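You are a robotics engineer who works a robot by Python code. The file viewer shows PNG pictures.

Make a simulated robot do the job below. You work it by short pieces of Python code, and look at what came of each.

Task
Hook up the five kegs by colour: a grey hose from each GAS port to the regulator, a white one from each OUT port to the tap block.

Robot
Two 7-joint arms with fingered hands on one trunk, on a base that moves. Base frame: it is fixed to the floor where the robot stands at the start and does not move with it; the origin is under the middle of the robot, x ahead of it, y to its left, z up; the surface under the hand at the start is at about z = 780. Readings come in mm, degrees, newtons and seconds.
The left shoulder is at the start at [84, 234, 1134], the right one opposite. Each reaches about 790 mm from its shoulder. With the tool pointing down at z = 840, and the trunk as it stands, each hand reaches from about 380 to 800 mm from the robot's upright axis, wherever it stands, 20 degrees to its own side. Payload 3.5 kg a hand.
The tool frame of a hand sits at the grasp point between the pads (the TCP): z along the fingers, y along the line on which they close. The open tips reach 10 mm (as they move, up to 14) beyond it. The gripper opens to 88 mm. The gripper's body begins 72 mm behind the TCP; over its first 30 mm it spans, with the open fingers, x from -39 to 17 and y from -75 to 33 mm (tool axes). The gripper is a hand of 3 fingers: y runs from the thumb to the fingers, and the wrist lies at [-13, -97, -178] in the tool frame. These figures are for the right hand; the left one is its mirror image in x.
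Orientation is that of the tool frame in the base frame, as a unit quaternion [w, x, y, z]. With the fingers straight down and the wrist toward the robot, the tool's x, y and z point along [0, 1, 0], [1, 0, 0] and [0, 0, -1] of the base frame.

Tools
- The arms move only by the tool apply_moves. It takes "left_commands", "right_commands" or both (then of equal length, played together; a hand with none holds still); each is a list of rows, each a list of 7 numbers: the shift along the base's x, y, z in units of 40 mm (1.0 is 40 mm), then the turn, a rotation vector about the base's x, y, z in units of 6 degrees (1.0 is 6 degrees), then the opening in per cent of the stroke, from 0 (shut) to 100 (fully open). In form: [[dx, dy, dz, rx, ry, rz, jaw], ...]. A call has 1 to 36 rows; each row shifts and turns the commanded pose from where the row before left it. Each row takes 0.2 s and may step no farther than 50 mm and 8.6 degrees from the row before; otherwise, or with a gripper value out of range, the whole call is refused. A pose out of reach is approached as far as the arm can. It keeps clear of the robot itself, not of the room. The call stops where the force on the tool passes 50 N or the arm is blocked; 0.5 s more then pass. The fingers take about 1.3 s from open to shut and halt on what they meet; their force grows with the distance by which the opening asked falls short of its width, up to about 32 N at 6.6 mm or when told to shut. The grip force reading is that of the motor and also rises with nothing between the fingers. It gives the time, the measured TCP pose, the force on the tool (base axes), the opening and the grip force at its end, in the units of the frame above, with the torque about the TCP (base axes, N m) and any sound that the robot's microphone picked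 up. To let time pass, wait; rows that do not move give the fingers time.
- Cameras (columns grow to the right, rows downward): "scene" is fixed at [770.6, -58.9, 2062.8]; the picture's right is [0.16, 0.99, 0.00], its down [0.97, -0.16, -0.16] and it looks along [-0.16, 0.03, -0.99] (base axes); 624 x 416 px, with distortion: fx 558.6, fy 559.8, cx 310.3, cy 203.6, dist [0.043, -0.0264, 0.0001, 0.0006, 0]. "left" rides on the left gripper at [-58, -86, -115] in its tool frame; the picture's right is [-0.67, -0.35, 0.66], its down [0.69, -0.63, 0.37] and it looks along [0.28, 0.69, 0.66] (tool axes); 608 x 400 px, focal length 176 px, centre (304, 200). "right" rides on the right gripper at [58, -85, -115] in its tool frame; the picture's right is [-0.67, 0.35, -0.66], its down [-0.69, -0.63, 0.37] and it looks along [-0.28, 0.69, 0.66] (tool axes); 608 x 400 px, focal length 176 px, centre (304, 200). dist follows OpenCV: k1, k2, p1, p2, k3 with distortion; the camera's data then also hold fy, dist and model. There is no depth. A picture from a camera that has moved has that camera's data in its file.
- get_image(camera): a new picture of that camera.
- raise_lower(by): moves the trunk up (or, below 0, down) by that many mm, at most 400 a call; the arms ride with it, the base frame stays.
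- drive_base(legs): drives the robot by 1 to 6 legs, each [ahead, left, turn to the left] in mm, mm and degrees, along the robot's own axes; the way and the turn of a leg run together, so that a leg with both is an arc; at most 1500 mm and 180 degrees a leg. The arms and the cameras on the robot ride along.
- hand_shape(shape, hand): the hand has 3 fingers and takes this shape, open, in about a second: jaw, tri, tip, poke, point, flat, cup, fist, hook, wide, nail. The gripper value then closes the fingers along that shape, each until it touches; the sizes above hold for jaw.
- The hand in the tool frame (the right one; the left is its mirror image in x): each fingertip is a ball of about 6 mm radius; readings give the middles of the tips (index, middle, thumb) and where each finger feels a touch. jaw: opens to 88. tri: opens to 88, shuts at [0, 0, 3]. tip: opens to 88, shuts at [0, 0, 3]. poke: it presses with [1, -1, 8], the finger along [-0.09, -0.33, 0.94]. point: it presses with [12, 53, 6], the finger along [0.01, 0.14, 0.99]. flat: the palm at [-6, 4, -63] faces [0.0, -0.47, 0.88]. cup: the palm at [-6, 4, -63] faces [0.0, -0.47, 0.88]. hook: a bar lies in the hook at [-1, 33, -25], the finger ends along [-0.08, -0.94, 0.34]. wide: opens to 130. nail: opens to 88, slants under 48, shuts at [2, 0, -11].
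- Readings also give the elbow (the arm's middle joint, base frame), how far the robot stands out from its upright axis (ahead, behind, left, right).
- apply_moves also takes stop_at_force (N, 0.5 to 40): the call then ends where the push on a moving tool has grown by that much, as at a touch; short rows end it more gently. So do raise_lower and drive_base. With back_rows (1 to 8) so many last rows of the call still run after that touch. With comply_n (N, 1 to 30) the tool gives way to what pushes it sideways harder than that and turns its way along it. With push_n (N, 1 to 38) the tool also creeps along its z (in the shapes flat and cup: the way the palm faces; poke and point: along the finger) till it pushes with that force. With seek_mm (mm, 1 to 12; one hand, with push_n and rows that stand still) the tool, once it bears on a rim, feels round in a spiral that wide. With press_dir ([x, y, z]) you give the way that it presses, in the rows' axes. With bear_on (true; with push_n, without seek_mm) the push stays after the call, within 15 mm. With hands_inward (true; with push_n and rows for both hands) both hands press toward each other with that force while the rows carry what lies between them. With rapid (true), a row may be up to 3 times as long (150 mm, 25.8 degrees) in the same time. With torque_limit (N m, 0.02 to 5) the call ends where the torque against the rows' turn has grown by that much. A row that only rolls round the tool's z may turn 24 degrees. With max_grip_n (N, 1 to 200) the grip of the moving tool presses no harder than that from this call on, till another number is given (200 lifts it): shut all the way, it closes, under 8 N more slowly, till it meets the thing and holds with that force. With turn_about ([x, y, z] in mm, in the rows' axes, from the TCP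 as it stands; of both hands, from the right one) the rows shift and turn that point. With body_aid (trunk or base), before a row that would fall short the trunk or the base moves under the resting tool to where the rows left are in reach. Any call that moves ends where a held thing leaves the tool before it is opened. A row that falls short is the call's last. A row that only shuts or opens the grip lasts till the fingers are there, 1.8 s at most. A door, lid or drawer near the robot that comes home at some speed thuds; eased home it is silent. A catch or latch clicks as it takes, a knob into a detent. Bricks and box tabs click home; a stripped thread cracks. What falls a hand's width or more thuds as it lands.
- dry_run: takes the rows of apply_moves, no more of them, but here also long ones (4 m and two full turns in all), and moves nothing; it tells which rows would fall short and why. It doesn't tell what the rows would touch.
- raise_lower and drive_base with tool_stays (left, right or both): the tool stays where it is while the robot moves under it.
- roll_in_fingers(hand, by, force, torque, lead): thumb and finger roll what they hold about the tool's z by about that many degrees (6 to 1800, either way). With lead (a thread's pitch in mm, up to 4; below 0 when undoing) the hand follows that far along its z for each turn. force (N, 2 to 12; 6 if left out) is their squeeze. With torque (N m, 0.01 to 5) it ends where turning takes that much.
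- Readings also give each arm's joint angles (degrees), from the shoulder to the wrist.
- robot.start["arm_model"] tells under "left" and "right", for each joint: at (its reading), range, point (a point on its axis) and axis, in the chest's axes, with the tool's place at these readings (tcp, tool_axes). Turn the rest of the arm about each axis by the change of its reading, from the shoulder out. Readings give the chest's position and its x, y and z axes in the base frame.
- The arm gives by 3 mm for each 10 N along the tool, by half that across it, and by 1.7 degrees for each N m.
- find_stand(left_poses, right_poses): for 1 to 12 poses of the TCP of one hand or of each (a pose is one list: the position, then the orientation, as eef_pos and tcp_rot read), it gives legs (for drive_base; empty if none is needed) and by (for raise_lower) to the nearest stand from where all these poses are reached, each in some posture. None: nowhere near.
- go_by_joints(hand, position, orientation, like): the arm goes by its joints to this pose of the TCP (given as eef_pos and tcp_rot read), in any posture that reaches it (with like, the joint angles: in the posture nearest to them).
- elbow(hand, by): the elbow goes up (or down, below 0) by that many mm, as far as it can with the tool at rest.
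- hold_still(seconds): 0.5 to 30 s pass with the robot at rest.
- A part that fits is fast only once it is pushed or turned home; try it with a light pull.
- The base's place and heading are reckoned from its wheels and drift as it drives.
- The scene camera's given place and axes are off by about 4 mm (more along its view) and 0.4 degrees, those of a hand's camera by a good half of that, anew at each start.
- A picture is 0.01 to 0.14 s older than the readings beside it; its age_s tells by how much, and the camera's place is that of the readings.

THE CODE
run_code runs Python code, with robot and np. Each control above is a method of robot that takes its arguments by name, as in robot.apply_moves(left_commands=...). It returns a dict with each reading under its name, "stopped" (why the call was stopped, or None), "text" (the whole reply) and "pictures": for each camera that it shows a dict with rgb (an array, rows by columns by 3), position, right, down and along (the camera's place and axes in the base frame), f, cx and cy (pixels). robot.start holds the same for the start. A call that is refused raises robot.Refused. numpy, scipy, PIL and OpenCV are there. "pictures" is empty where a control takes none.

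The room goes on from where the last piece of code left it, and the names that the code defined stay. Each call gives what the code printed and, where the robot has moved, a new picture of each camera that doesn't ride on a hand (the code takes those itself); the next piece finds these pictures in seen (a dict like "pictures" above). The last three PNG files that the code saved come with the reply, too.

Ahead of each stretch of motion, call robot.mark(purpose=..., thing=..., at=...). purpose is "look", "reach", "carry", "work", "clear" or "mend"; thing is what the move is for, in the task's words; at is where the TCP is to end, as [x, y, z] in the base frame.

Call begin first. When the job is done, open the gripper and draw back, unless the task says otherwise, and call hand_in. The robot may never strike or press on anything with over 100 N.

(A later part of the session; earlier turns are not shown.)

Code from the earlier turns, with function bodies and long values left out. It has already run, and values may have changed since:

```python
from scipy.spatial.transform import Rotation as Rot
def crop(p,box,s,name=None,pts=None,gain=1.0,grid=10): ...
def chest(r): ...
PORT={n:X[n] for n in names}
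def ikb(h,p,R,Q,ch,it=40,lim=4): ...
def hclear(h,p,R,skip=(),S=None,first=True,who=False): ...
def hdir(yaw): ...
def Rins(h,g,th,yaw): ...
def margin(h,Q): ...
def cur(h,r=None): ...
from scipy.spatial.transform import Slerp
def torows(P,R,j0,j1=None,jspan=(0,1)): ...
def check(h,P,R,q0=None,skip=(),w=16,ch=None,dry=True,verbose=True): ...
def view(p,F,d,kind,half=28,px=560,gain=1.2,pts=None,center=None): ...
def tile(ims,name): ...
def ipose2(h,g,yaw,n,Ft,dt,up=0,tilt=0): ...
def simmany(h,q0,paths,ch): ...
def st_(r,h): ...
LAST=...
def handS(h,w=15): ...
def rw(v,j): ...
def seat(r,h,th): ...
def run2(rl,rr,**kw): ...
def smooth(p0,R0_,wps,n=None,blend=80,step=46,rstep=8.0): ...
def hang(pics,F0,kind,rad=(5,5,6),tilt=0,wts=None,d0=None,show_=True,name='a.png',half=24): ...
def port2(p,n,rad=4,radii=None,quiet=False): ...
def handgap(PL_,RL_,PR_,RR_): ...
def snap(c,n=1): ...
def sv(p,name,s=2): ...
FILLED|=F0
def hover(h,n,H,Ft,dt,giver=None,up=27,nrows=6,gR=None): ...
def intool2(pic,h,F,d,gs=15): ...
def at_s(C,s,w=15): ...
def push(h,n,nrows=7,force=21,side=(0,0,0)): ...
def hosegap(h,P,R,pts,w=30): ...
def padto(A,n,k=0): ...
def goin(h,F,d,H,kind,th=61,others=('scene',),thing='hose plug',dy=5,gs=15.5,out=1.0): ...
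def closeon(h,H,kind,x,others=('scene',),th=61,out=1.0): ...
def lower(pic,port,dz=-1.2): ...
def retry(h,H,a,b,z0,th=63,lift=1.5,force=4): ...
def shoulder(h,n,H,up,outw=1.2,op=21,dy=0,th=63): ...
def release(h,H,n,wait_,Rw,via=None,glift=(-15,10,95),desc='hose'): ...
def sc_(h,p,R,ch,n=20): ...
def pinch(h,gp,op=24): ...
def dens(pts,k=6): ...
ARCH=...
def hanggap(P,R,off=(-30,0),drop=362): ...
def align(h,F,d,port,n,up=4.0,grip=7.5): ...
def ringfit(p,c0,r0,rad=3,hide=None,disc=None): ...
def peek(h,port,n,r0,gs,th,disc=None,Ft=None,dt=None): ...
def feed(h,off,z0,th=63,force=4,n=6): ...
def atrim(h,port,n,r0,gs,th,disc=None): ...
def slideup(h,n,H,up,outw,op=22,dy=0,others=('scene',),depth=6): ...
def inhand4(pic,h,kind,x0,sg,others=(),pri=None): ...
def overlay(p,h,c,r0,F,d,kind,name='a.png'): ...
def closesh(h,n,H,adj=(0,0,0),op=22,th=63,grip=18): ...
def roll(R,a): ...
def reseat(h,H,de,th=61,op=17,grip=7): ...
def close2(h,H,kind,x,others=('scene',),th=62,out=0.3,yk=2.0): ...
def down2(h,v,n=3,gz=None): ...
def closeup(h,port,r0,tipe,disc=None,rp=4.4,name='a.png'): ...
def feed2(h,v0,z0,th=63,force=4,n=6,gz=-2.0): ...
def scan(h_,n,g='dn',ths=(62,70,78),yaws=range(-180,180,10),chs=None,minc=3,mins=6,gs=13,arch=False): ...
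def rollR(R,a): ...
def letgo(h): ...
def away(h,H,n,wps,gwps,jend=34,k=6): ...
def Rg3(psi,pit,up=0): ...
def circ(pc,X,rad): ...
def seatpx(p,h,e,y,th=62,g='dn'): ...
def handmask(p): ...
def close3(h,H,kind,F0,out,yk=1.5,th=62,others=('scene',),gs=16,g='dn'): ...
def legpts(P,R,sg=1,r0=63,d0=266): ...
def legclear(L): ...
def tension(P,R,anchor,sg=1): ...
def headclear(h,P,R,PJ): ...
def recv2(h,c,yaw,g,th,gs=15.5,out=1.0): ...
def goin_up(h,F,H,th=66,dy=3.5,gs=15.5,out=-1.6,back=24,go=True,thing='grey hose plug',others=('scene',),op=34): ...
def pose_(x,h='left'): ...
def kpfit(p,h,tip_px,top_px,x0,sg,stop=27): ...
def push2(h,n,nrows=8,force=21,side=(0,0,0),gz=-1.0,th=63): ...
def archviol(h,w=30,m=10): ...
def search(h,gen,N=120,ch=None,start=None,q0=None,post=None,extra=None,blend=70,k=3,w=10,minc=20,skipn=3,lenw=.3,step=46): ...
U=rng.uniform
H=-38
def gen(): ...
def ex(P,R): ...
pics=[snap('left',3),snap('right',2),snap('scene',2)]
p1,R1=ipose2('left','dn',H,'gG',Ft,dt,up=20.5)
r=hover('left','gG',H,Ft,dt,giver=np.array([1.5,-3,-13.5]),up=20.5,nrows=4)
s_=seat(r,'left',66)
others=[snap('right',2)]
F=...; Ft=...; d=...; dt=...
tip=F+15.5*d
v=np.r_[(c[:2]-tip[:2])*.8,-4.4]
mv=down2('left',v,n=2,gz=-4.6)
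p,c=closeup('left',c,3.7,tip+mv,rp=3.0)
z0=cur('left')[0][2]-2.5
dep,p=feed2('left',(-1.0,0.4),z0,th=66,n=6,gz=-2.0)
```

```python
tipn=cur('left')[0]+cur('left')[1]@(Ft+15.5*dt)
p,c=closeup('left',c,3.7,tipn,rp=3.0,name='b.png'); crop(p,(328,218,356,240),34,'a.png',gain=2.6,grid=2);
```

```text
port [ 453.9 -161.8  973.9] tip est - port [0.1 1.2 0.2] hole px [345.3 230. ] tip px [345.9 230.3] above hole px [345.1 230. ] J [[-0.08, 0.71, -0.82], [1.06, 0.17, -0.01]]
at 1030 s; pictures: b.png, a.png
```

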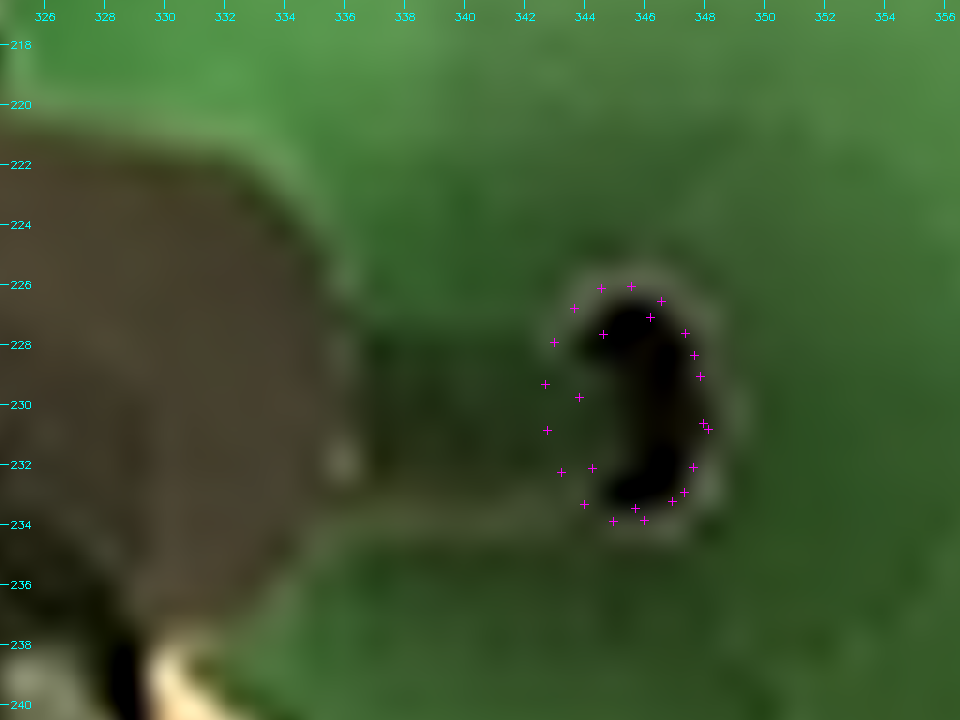

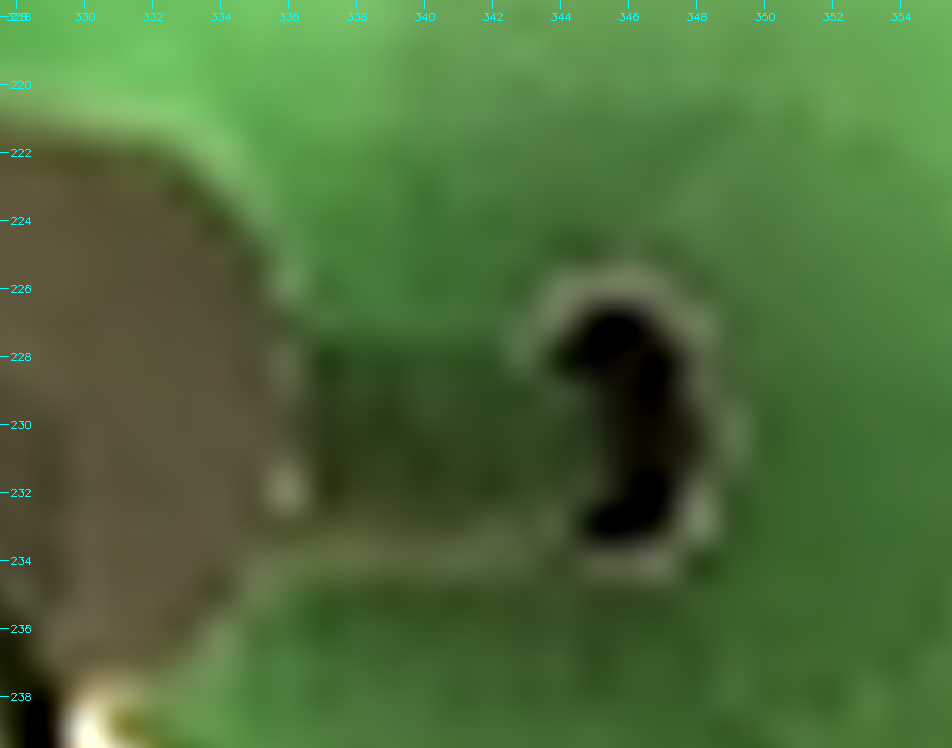

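```python
a=[rw([-0.7,1.2,0.2],0),rw([-0.5,1.0,-0.4],0),rw([0,0.2,-1.5],0)]+[rw([0,0,-2.2],0)]*4; g=[rw([0,0,0],0)]*3+[rw([0,0,-1.3],0)]*4
z1=cur('left')[0][2]; r=run2(a,g,stop_at_force=4); st_(r,'left'); print('went',z1-r['left_eef_pos'][2]); seat(r,'left',66)
p=snap('left',3); crop(p,(322,218,356,240),28,'a.png',gain=2.6,grid=2); crop(p,(273,195,363,275),10,'b.png',gain=2.0,grid=5);
```

```text
t 1031.4 stopped in row 5 (left hand): the force on the tool changed by as much as was asked; the commanded pose now lies on the row's line, as far along as the tool got pos [455.1, -159.8, 1006.8] F [-0.9, 0.8, 0.5] w 7.1 gf 7.1 touch [[-3.8, 8.8, 3.7], [5.4, 5.4, 0.8], [-2.2, -6.3, 2.6]] 
went 0.5
t 1031.4 gf 7.1 w 7.1 centre [0.5 1.3] ridges -7.3 0.7 tips y [12.2  6.5 -9.5]
at 1032 s; pictures: scene, a.png, b.png
```

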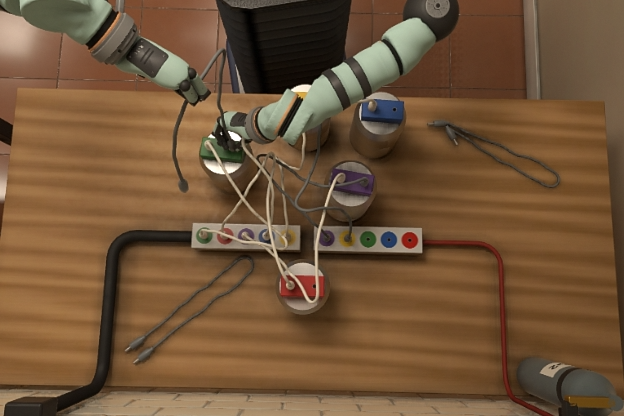

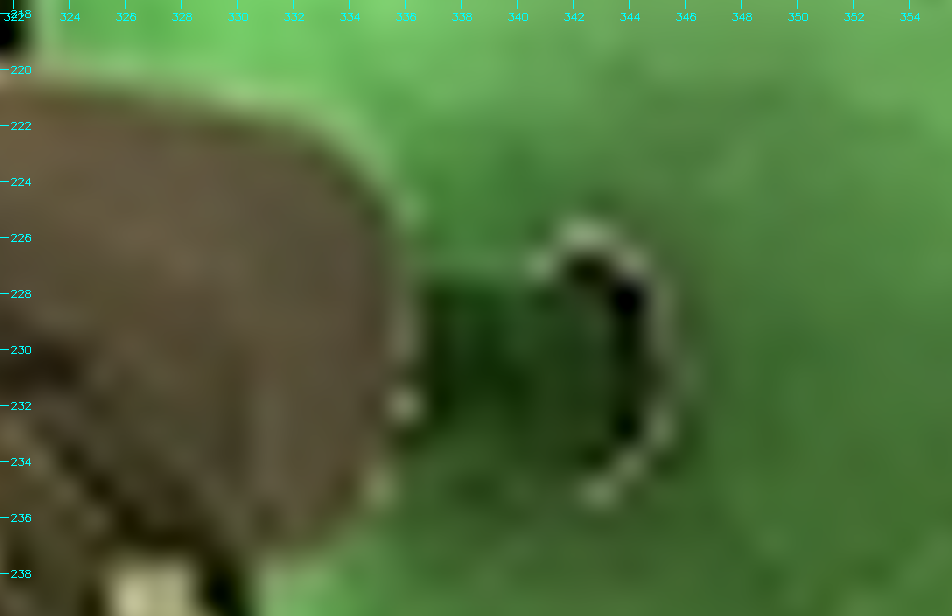

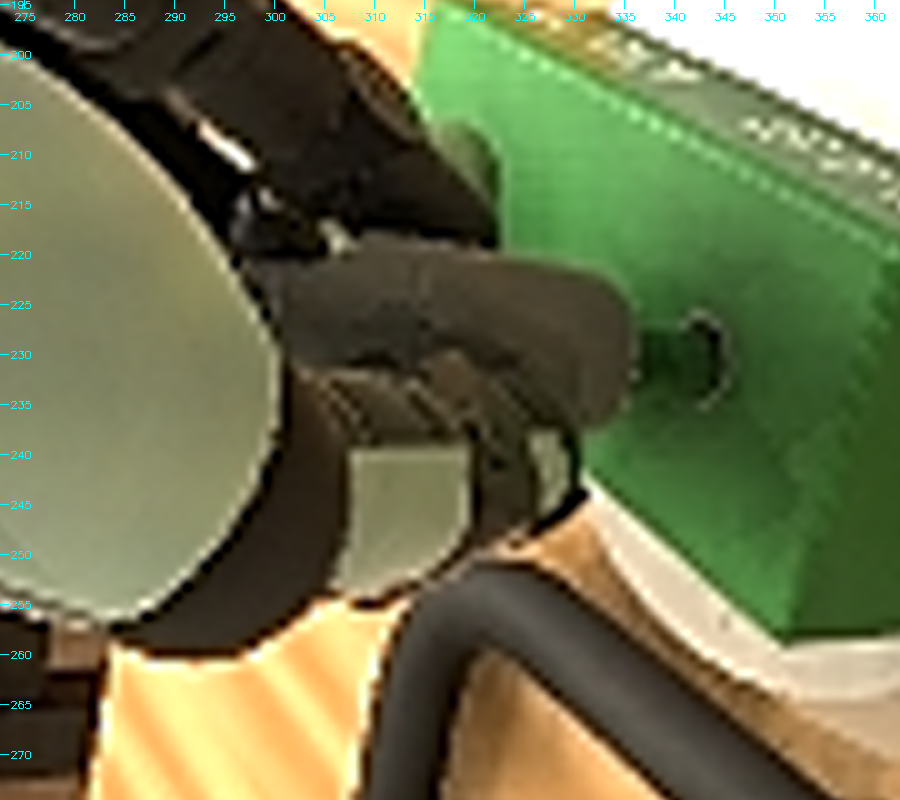

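```python
def lean(h,c,r0=3.7,disc=None,th=66,p=None):
    p=p or snap(h,4); c2,s=ringfit(p,c,r0,disc=disc,rad=1.5); s_=seat(LAST,h,th); sg_=1 if h=='right' else -1
    es=np.array([sg_*np.sin(np.radians(th)),0,-np.cos(np.radians(th))]); da=np.array([sg_*np.cos(np.radians(th)),0,np.sin(np.radians(th))])
    g_=p['tp']+p['tR']@(s_[0]*es+[0,s_[1],0]+(da@[0,0,3])*da); print('port',c2.round(1),'grip rel port',(g_-c2).round(1))
    d=(c2-g_)/np.linalg.norm(c2-g_); return p,c2,g_,d
p,c2,g_,d=lean('left',c); F=g_+15*d
F3,d3,Ft3,dt3=inhand4(p,'left','G',[15,-2,1.6,66,-6],[1,.8,.7,4,4]); print(d.round(3),d3.round(3))
tile([view(p,F,d,'G',half=28,gain=2,px=800),view(p,F3,d3,'G',half=28,gain=2,px=800)],'a.png')
```

```text
t 1031.4 gf 7.1 w 7.1 centre [0.5 1.3] ridges -7.3 0.7 tips y [12.2  6.5 -9.5]
port [ 454.2 -162.5  973.9] grip rel port [-1.1  1.5 30.1]
in hand: along 14.6 out -2.5 y 1.9 theta 66.9 side -8.6 score 0.255 | tip [ 454.3 -158.5  974.1] tilt 6.2
[ 0. -0. -1.] [ 0.1  0.1 -1. ]
at 1034 s; pictures: a.png
```

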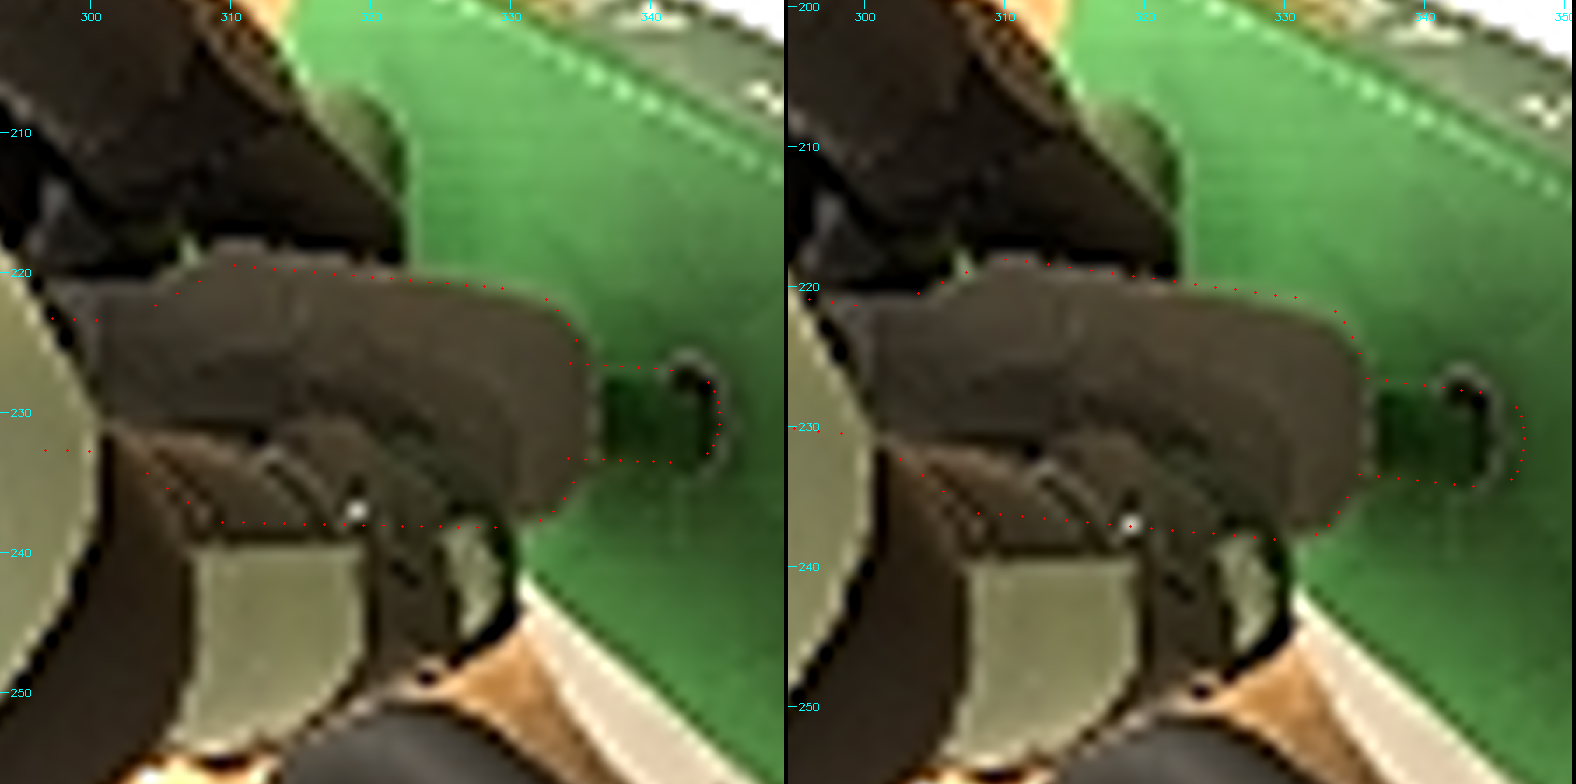

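```python
a=[rw([-0.2,1.1,0.2],0),rw([0,0.3,-1.0],0)]+[rw([0.2,0,-2.0],0)]*5; g=[rw([0,0,0],0)]*3+[rw([0,0,-0.8],0)]*4
z1=cur('left')[0][2]; r=run2(a,g,stop_at_force=4.5); st_(r,'left'); print('went',z1-r['left_eef_pos'][2],'giver',r['right_eef_pos'])
p,c2,g_,d=lean('left',c); crop(p,(322,218,356,240),28,'a.png',gain=2.6,grid=2); crop(p,(273,195,363,275),10,'b.png',gain=2.0,grid=5);
```

```text
t 1035.4 stopped in row 6 (left hand): the force on the tool changed by as much as was asked; the commanded pose now lies on the row's line, as far along as the tool got pos [453.1, -158.8, 1002.6] F [-0.5, -1.6, 0.1] w 7.6 gf 7.3 touch [[-4.0, 9.1, 4.4], [4.4, 6.9, 2.0], [-0.9, -5.4, 2.9]] 
went 4.199999999999932 giver [474.2, -170.0, 1327.3]
t 1035.4 gf 7.3 w 7.6 centre [0.4 1.6] ridges -6.2 0.5 tips y [12.2  8.4 -9.5]
port [ 453.4 -160.8  973.9] grip rel port [-1.8  0.8 25.9]
at 1035 s; pictures: scene, a.png, b.png
```

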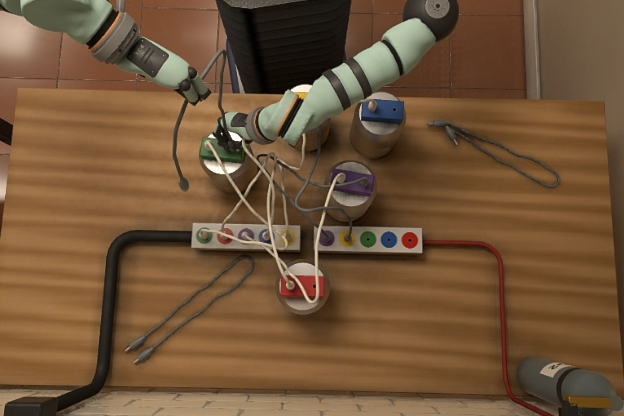

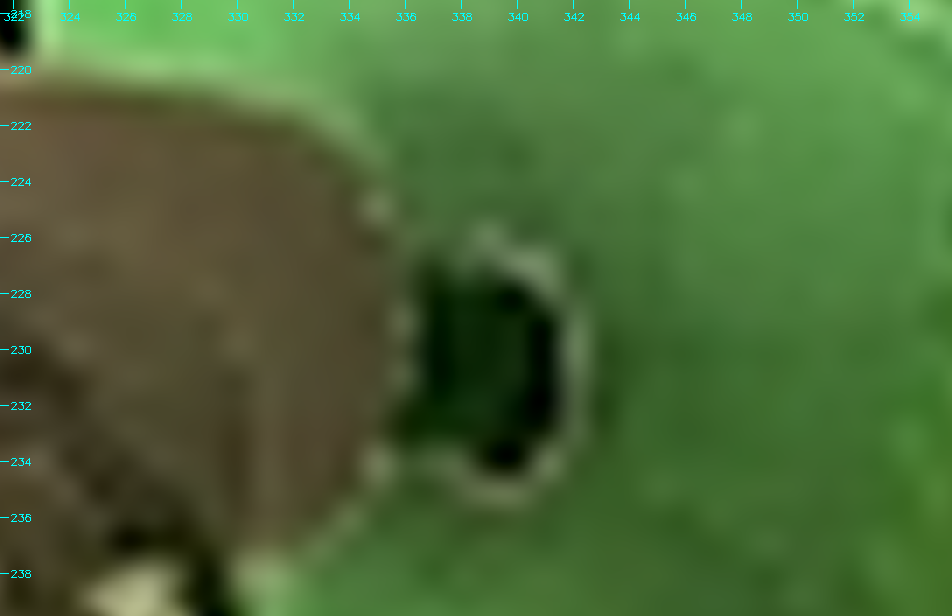

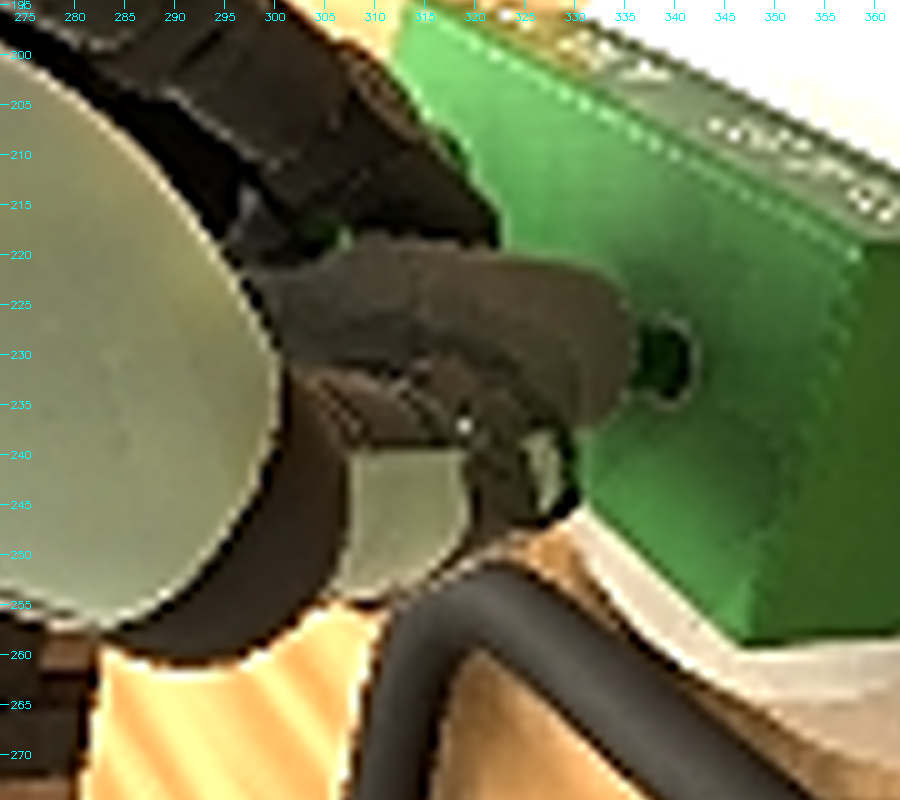

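```python
a=[rw([0.9,-0.3,-1.2],0)]*2+[rw([0,0,-1.5],0)]*2; g=[rw([0,0,-1.0],0)]*4
z1=cur('left')[0][2]; r=run2(a,g,stop_at_force=5); st_(r,'left'); print('went',z1-r['left_eef_pos'][2],'giver',r['right_eef_pos'])
p,c2,g_,d=lean('left',c2); crop(p,(273,195,363,275),10,'a.png',gain=2.0,grid=5);
```

```text
t 1036.9 stopped in row 4 (left hand): the force on the tool changed by as much as was asked; the commanded pose now lies on the row's line, as far along as the tool got pos [454.0, -158.4, 1002.1] F [-1.0, -1.8, 2.2] w 7.2 gf 7.2 touch [[-4.2, 8.8, 3.6], [4.8, 7.6, 1.9], [-0.9, -5.9, 2.6]] 
went 0.5 giver [473.4, -171.1, 1325.5]
t 1036.9 gf 7.2 w 7.2 centre [-0.1  1.6] ridges -6.1 0.5 tips y [12.2  8.4 -9.5]
port [ 452.9 -162.   973.9] grip rel port [-0.3  1.4 25.5]
at 1037 s; pictures: scene, a.png
```

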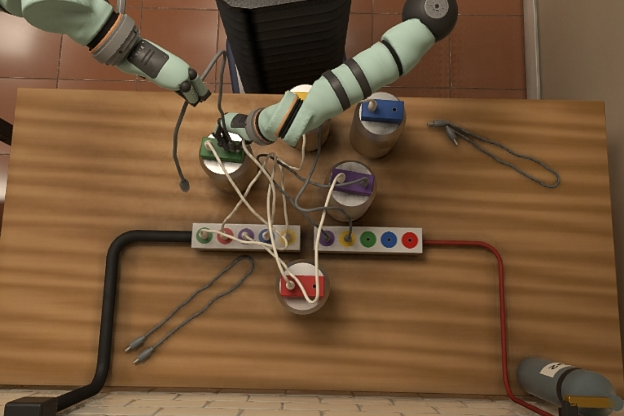

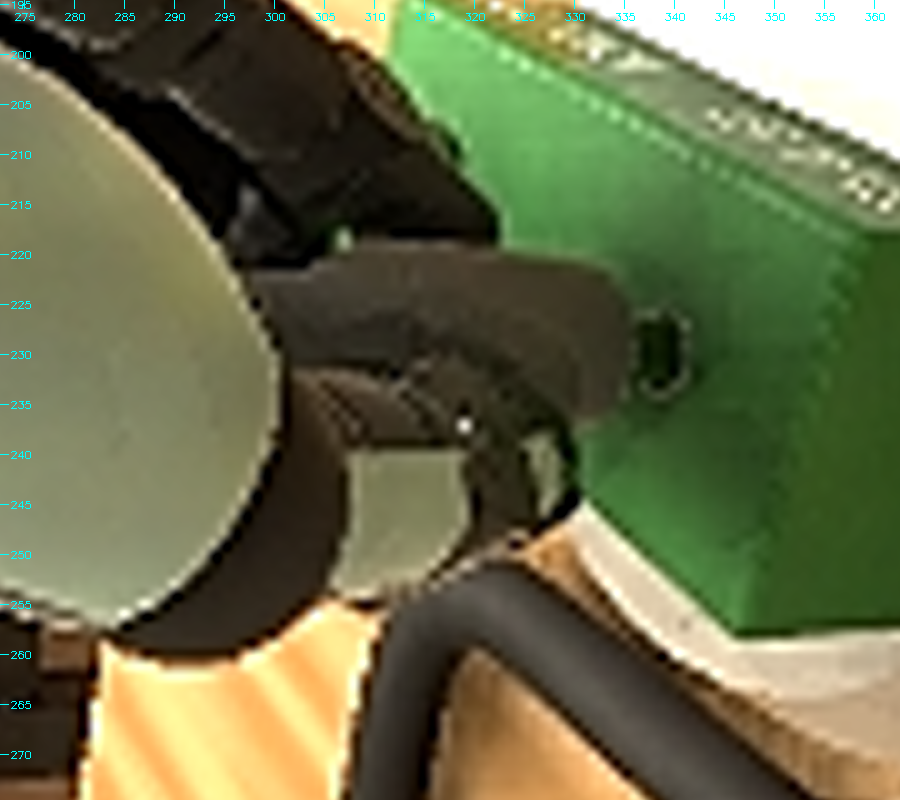

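```python
p=slideup('left','gG',H,12.3,-2.2,op=22,dy=1.2)
pics=[p,snap('right',2),snap('scene',2)]; F2,d2=hang(pics,np.r_[c2[:2],c2[2]+10],'G',rad=(2,2,2),tilt=5,wts=[1,.4,.5]); intool2(p,'left',F2,d2,27)
tile([view(q,F2,d2,'G',half=24,gain=1.8) for q in pics],'a.png')
```

```text
t 1038.8 None pos [453.4, -158.4, 1013.6] F [0.4, 1.0, 0.4] w 17.7 gf 0.1 touch None 
front [ 453.7 -161.4  985.2] d [0.04, -0.04, -1.0] scores [0.31, 0.26, 0.27]
plug in tool: along 25.2 out -0.1 y 2.2 theta 70.0
at 1039 s; pictures: scene, b.png, a.png
```

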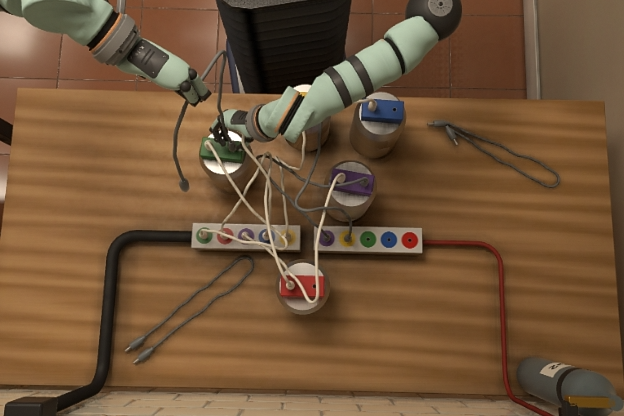

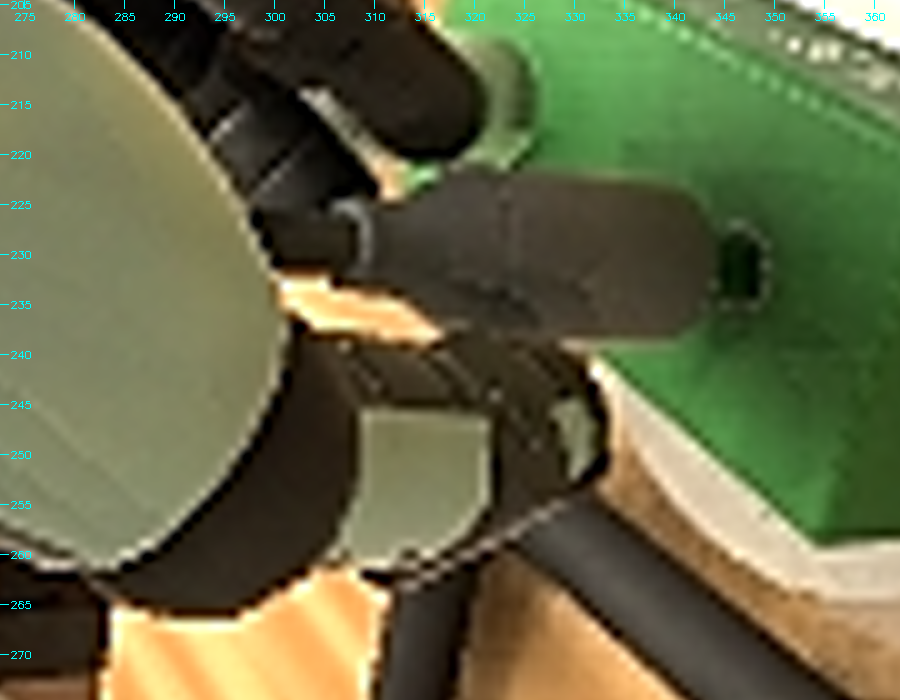

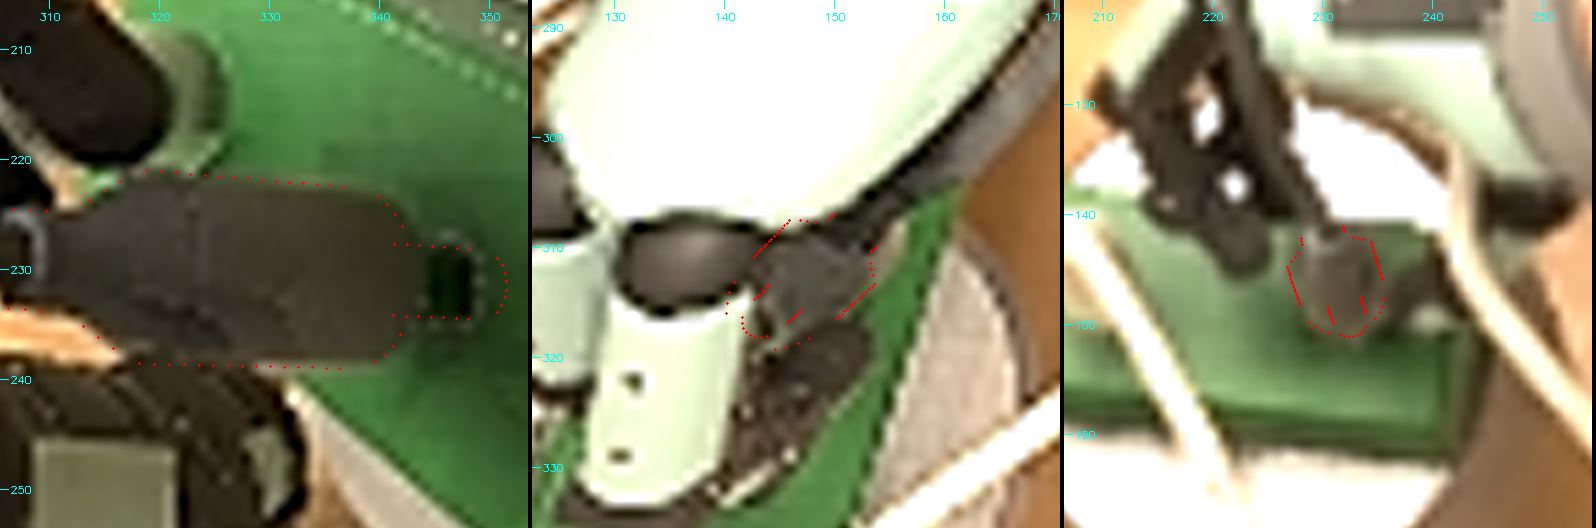

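```python
ok=closesh('left','gG',H,(-1.2,1.4,0.5),op=22,th=66); print(ok,LAST['left_fingertips'])
```

```text
t 1040.8 None pos [451.7, -157.8, 1016.0] F [-1.5, -0.3, 1.8] w 4.7 gf 11.5 touch [[-5.0, 4.7, 5.3], [5.5, 3.5, 2.2], [1.2, -6.4, 3.9]] 
t 1040.8 gf 11.5 w 4.7 centre [-0.2 -0.9] ridges -6.2 1.3 tips y [  8.    5.1 -10.4]
TCP over port 42.1
True [[-5.2, 8.0, 3.7], [9.3, 5.1, 2.8], [-0.1, -10.4, 2.3]]
at 1041 s; pictures: scene, b.png
```

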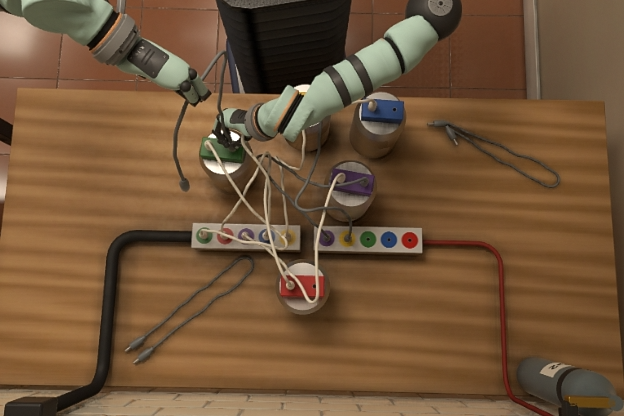

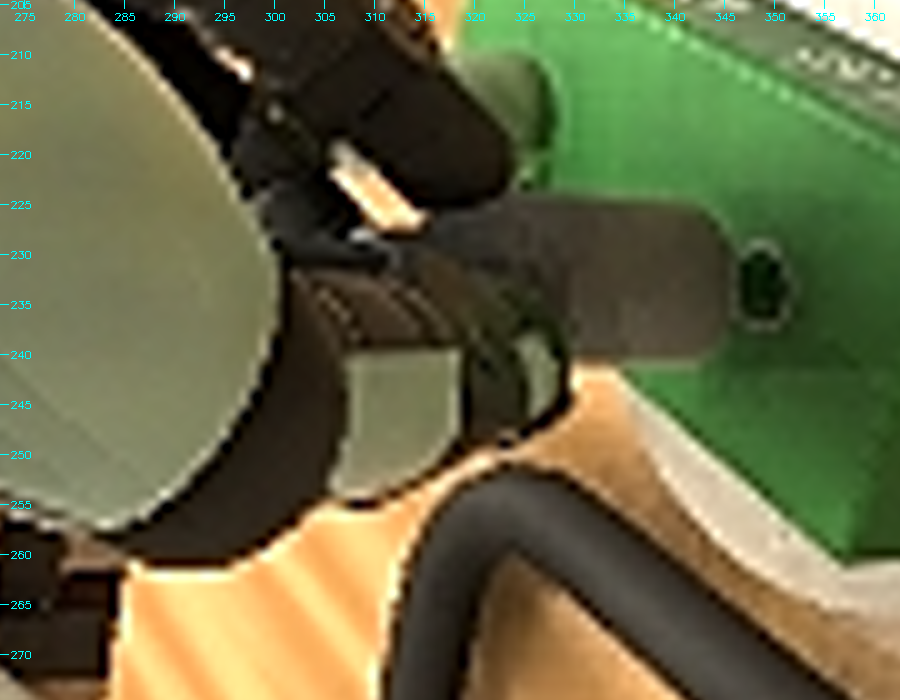

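```python
r=push2('left','gG',9,21,(0.8,-2.2,0),gz=-0.9)
```

```text
t 1043.5 stopped in row 9 (left hand): the force on the tool changed by as much as was asked; the commanded pose now lies on the row's line, as far along as the tool got pos [452.9, -161.7, 1003.2] F [0.0, 1.4, 5.6] w 4.7 gf 12.1 touch [[-4.3, 5.9, 4.1], [5.8, 4.1, 3.0], [2.2, -6.9, 3.6]] snap
went 12.8 TCP over port 29.3 [[-5.9, 7.5, 4.2], [8.3, 6.3, 2.9], [2.2, -10.0, 1.8]]
at 1044 s; pictures: scene, b.png
```

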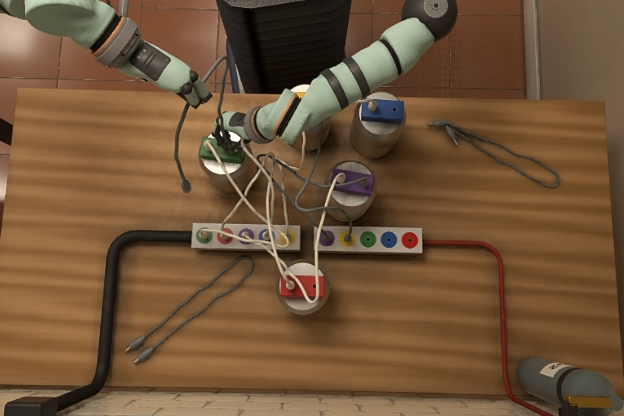

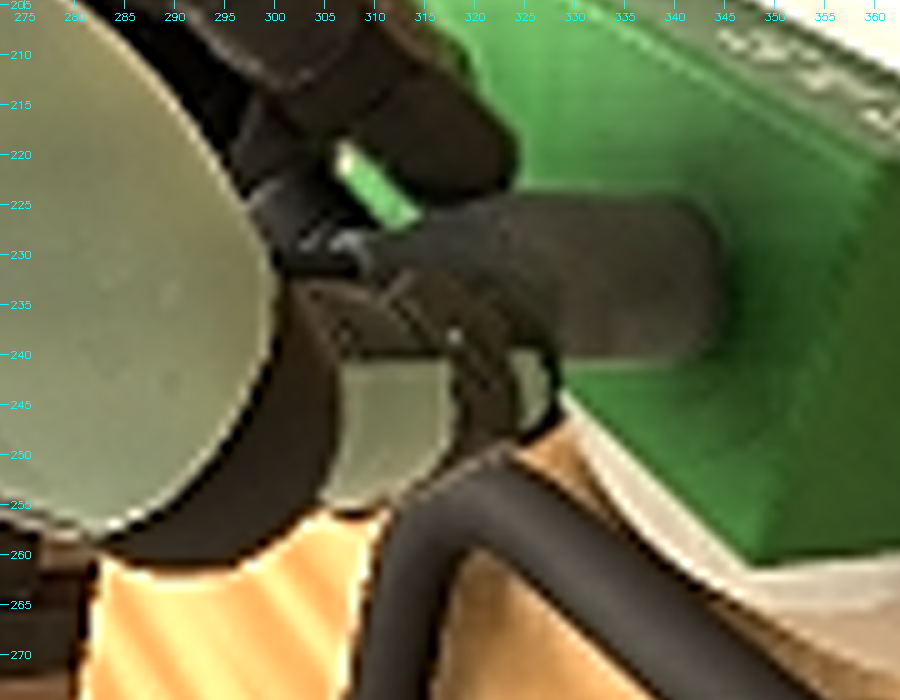

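```python
FILLED.add('gG'); PORT['gG']=np.array([453.6,-161.6,973.9]); anchor=PORT['gG']+[0,0,35]
ch=chest(LAST); chlow=(np.array([78.7,1.2,995.7]),Rot.from_euler('y',20.3,degrees=True).as_matrix())
pg0,Rg0=cur('right'); print(pg0,LAST['right_joint angles'],tension(pg0[None],Rg0[None],anchor,-1))
AP=np.concatenate([dens(v,2) for v in ARCH.values()])
def lowsim(h,q,p,R,ch0,ch1,n=10):
    q=np.array(q,float)[None]; es=[]; ms=[]
    for t in np.linspace(0,1,n+1)[1:]:
        c=(ch0[0]*(1-t)+ch1[0]*t,Slerp([0,1],Rot.from_matrix([ch0[1],ch1[1]]))(t).as_matrix()); q,e,_=ikb(h,p,R,q,c,it=6,lim=0); es.append(e[0]); ms.append(margin(h,q)[0])
    return q[0],max(es),min(ms)
res=[]
cands=[]
for i in range(500):
    w1=(np.array([U(470,520),U(-130,-70),U(1320,1365)]),Rg3(U(70,105),U(5,25),U(-30,-10)))
    w2=(np.array([U(510,560),U(-30,30),U(1290,1340)]),Rg3(U(90,125),U(5,25),U(-35,-15)))
    w3=(np.array([U(555,585),U(75,130),U(1130,1230)]),Rg3(U(60,100),U(10,30),U(-25,0)))
    P,R=smooth(pg0,Rg0,[w1,w2,w3],blend=60,step=30,rstep=6); L=legpts(P,R,-1,100,196); a,s=legclear(L); T=tension(P,R,anchor,-1)
    if a.min()>10 and T.max()<362 and s.min()>15 and L[-1,-1,0]>650: cands.append((P,R,a.min(),T.max(),[w1,w2,w3]))
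print(len(cands))
if cands:
    Qs,E,PJ=simmany('right',LAST['right_joint angles'],[(c[0],c[1]) for c in cands],ch)
    for i,c in enumerate(cands):
        q,e,m=lowsim('right',Qs[-1,i],c[0][-1],c[1][-1],ch,chlow); res.append((min(margin('right',Qs[:,i]).min(),m,15)-5*max(E[:,i].max()-1,0)-5*max(e-1,0)+.3*min(c[2],30)-.2*(c[3]-350),i,margin('right',Qs[:,i]).min(),E[:,i].max(),m,e,c[2],c[3],q))
    res.sort(key=lambda x:-x[0])
    for x in res[:5]: print(np.round(x[:8],1),x[8].round(),cands[x[1]][0][-1].round(),len(cands[x[1]][0]))
```

```text
[ 475.3 -169.5 1317. ] [86.4, 77.6, -45.4, 105.7, 126.2, -74.6, 27.7] [322.1]
270
[ 24.9 195.   22.6   0.   42.2   0.   34.  345.7] [125.  37. -40.  70. 122. -79.   1.] [ 570.   91. 1198.] 27
[ 24.5 237.   16.4   0.   33.5   0.   30.  347.7] [127.  37. -45.  64. 130. -80.   8.] [ 573.   91. 1190.] 31
[ 24.4 266.   18.4   0.   30.7   0.   31.3 348.1] [127.  38. -46.  69. 133. -89.  -0.] [ 555.   75. 1163.] 27
[ 24.1 261.   18.7   0.   36.5   0.   28.2 346.8] [133.  33. -51.  68. 113. -92.  26.] [ 580.   96. 1170.] 32
[ 24.   96.   20.7   0.   47.8   0.   17.4 331.3] [115.  39. -38.  83. 116. -71.   0.] [ 558.   96. 1144.] 27
at 1044 s; pictures: none, as the robot has not moved
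```

```python
PR_,RR_=cands[res[0][1]][:2]; print(PR_.round()[::2]); L=legpts(PR_,RR_,-1,100,196); print(L[::2,-1].round())
robot.mark(purpose='clear',thing='grey plug in the green keg',at=[540.,280.,1230.])
letgo('left'); p0,R0_=cur('left'); wl=np.array([540,280,1230.]); Rw=Rins('left','up',66,-140)
def gen():
    return [(p0-28*hdir(H)+[0,0,22],R0_),(np.array([U(385,415),U(-125,-100),U(1090,1130)]),Rins('left','dn',U(58,66),U(-45,-30))),(np.array([U(410,470),U(0,80),U(1190,1240)]),Rins('left','dn',U(70,100),U(-15,20))),(wl,Rw)]
def ex(P,R): return archviol('left',26,8)(P[5:],R[5:])
PL_,RL_=search('left',gen,N=60,extra=ex,w=26,minc=0,step=44,blend=30); Q,t=check('left',PL_,RL_,w=26,skip=('gG',)); print(PL_.round()[::2]); print(hosegap('left',PL_,RL_,ARCH['W1'],26),hosegap('left',PL_,RL_,[anchor,anchor+[0,0,300]],26))
for k_ in (6,9,12):
    n_=max(len(PL_),len(PR_)+k_); pad=lambda A,a,b:np.r_[np.repeat(A[:1],a,0),A,np.repeat(A[-1:],b,0)]
    A1,B1,A2,B2=pad(PL_,0,n_-len(PL_)),pad(RL_,0,n_-len(PL_)),pad(PR_,k_,n_-len(PR_)-k_),pad(RR_,k_,n_-len(PR_)-k_)
    Lg=legpts(A2,B2,-1,100,196); print(k_,n_,handgap(A1,B1,A2,B2).min().round(),min(hosegap('left',[a],[b],np.r_[l[::-1],[p_],[anchor]],26)[0] for a,b,l,p_ in list(zip(A1,B1,Lg,A2))[7:]))
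```

```text
[[ 475. -170. 1317.]
 [ 476. -168. 1318.]
 [ 479. -164. 1320.]
 [ 486. -154. 1324.]
 [ 496. -140. 1330.]
 [ 506. -126. 1336.]
 [ 517. -104. 1337.]
 [ 530.  -65. 1327.]
 [ 545.  -16. 1307.]
 [ 556.   28. 1271.]
 [ 562.   57. 1237.]
 [ 567.   78. 1212.]
 [ 569.   88. 1200.]
 [ 570.   91. 1198.]]
[[ 549. -237. 1106.]
 [ 551. -235. 1107.]
 [ 559. -226. 1110.]
 [ 575. -207. 1117.]
 [ 596. -179. 1126.]
 [ 615. -146. 1136.]
 [ 631. -103. 1141.]
 [ 647.  -44. 1135.]
 [ 661.   22. 1119.]
 [ 675.   52. 1082.]
 [ 679.   59. 1044.]
 [ 680.   66. 1016.]
 [ 680.   70. 1002.]
 [ 680.   72.  999.]]
t 1045.8 None pos [452.3, -161.5, 1002.1] F [-1.1, 0.6, 0.5] w 22.8 gf 0.0 touch None 
  cand 41 score 17 rows 22 margin 38 arm 89 viol -3 dq 11 j6 52 err 0 [91, 68, -71, 58, -74, 100, 120] [91, 68, -71, 58, -74, 100, 120]
  cand 0 score 17 rows 23 margin 42 arm 89 viol -3 dq 6 j6 56 err 0 [91, 68, -72, 58, -74, 100, 120] [91, 68, -72, 58, -74, 100, 120]
  cand 2 score 17 rows 23 margin 42 arm 89 viol -3 dq 7 j6 52 err 0 [91, 68, -72, 58, -74, 100, 120] [91, 68, -72, 58, -74, 100, 120]
rows 22 hand clear (3.1, 'pluggO', [10.0, 35.0, -17.0]) at 0 | sim err 0 margin 38 arm clear 89@0 minJ6 52 end [ 91.  68. -71.  58. -75. 100. 120.] elbow [ 262.  434. 1327.]
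  dry: every row is in reach
[[ 452. -162. 1002.]
 [ 448. -158. 1006.]
 [ 432. -146. 1025.]
 [ 402. -130. 1073.]
 [ 399.  -79. 1128.]
 [ 412.  -15. 1178.]
 [ 426.   51. 1227.]
 [ 461.  126. 1235.]
 [ 497.  197. 1233.]
 [ 524.  249. 1231.]
 [ 537.  274. 1230.]
 [ 540.  280. 1230.]]
[-15 -14 -11  -3  12  32  40  47  47  60  80 103 127 140 149 166 185 205 223 236 244 248 249] [  4   5   9  11  18  31  47  60  71  86 109 137 167 204 244 285 323 357 384 403 414 419 421]
6 33 130.0 66
9 36 130.0 66
12 39 130.0 66
at 1047 s; pictures: scene
```

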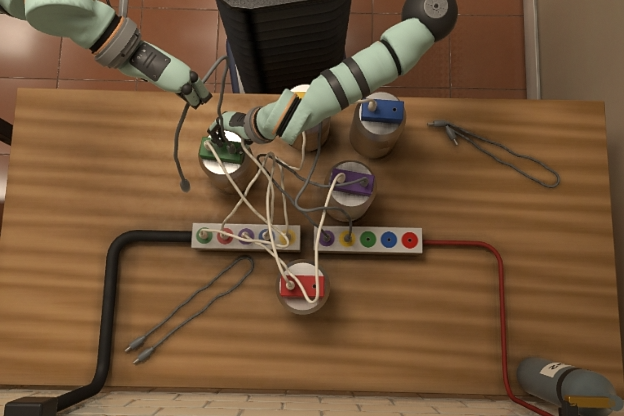

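```python
Q,t=check('right',PR_,RR_,w=5)
if 'every row' in t:
    robot.mark(purpose='carry',thing='grey hose of the green keg to the regulator',at=[float(v) for v in PR_[-1]])
    r=run2(torows(PL_,RL_,30,34),[[0]*7]*6+torows(PR_,RR_,0)); st_(r,'left'); st_(r,'right'); T=np.array(r['right_fingertips']); print('tip distance',np.linalg.norm(T[0]-T[2]).round(1),r['right_joint angles'])
    pS=snap('scene'); pL=snap('left'); pR=snap('right'); sv(pS,'a.png'); sv(pL,'b.png'); sv(pR,'c.png')
```

```text
rows 26 hand clear (167.1, 'plugpG', [2.0, -17.0, -16.0]) at 26 | sim err 0 margin 23 arm clear 111@25 minJ6 57 end [ 79.  27. -45.  73. 108. -57. -25.] elbow [ 343. -276. 1216.]
  dry: every row is in reach
t 1053.9 None pos [540.2, 281.1, 1231.4] F [0.6, 0.1, 0.1] w 29.2 gf 0.1 touch None 
t 1053.9 None pos [568.8, 91.1, 1198.5] F [-0.5, -0.1, 0.4] w 0.0 gf 11.8 touch None 
tip distance 13.3 [78.4, 27.2, -44.4, 74.7, 107.4, -57.0, -24.1]
at 1055 s; pictures: scene, a.png, b.png, c.png
```

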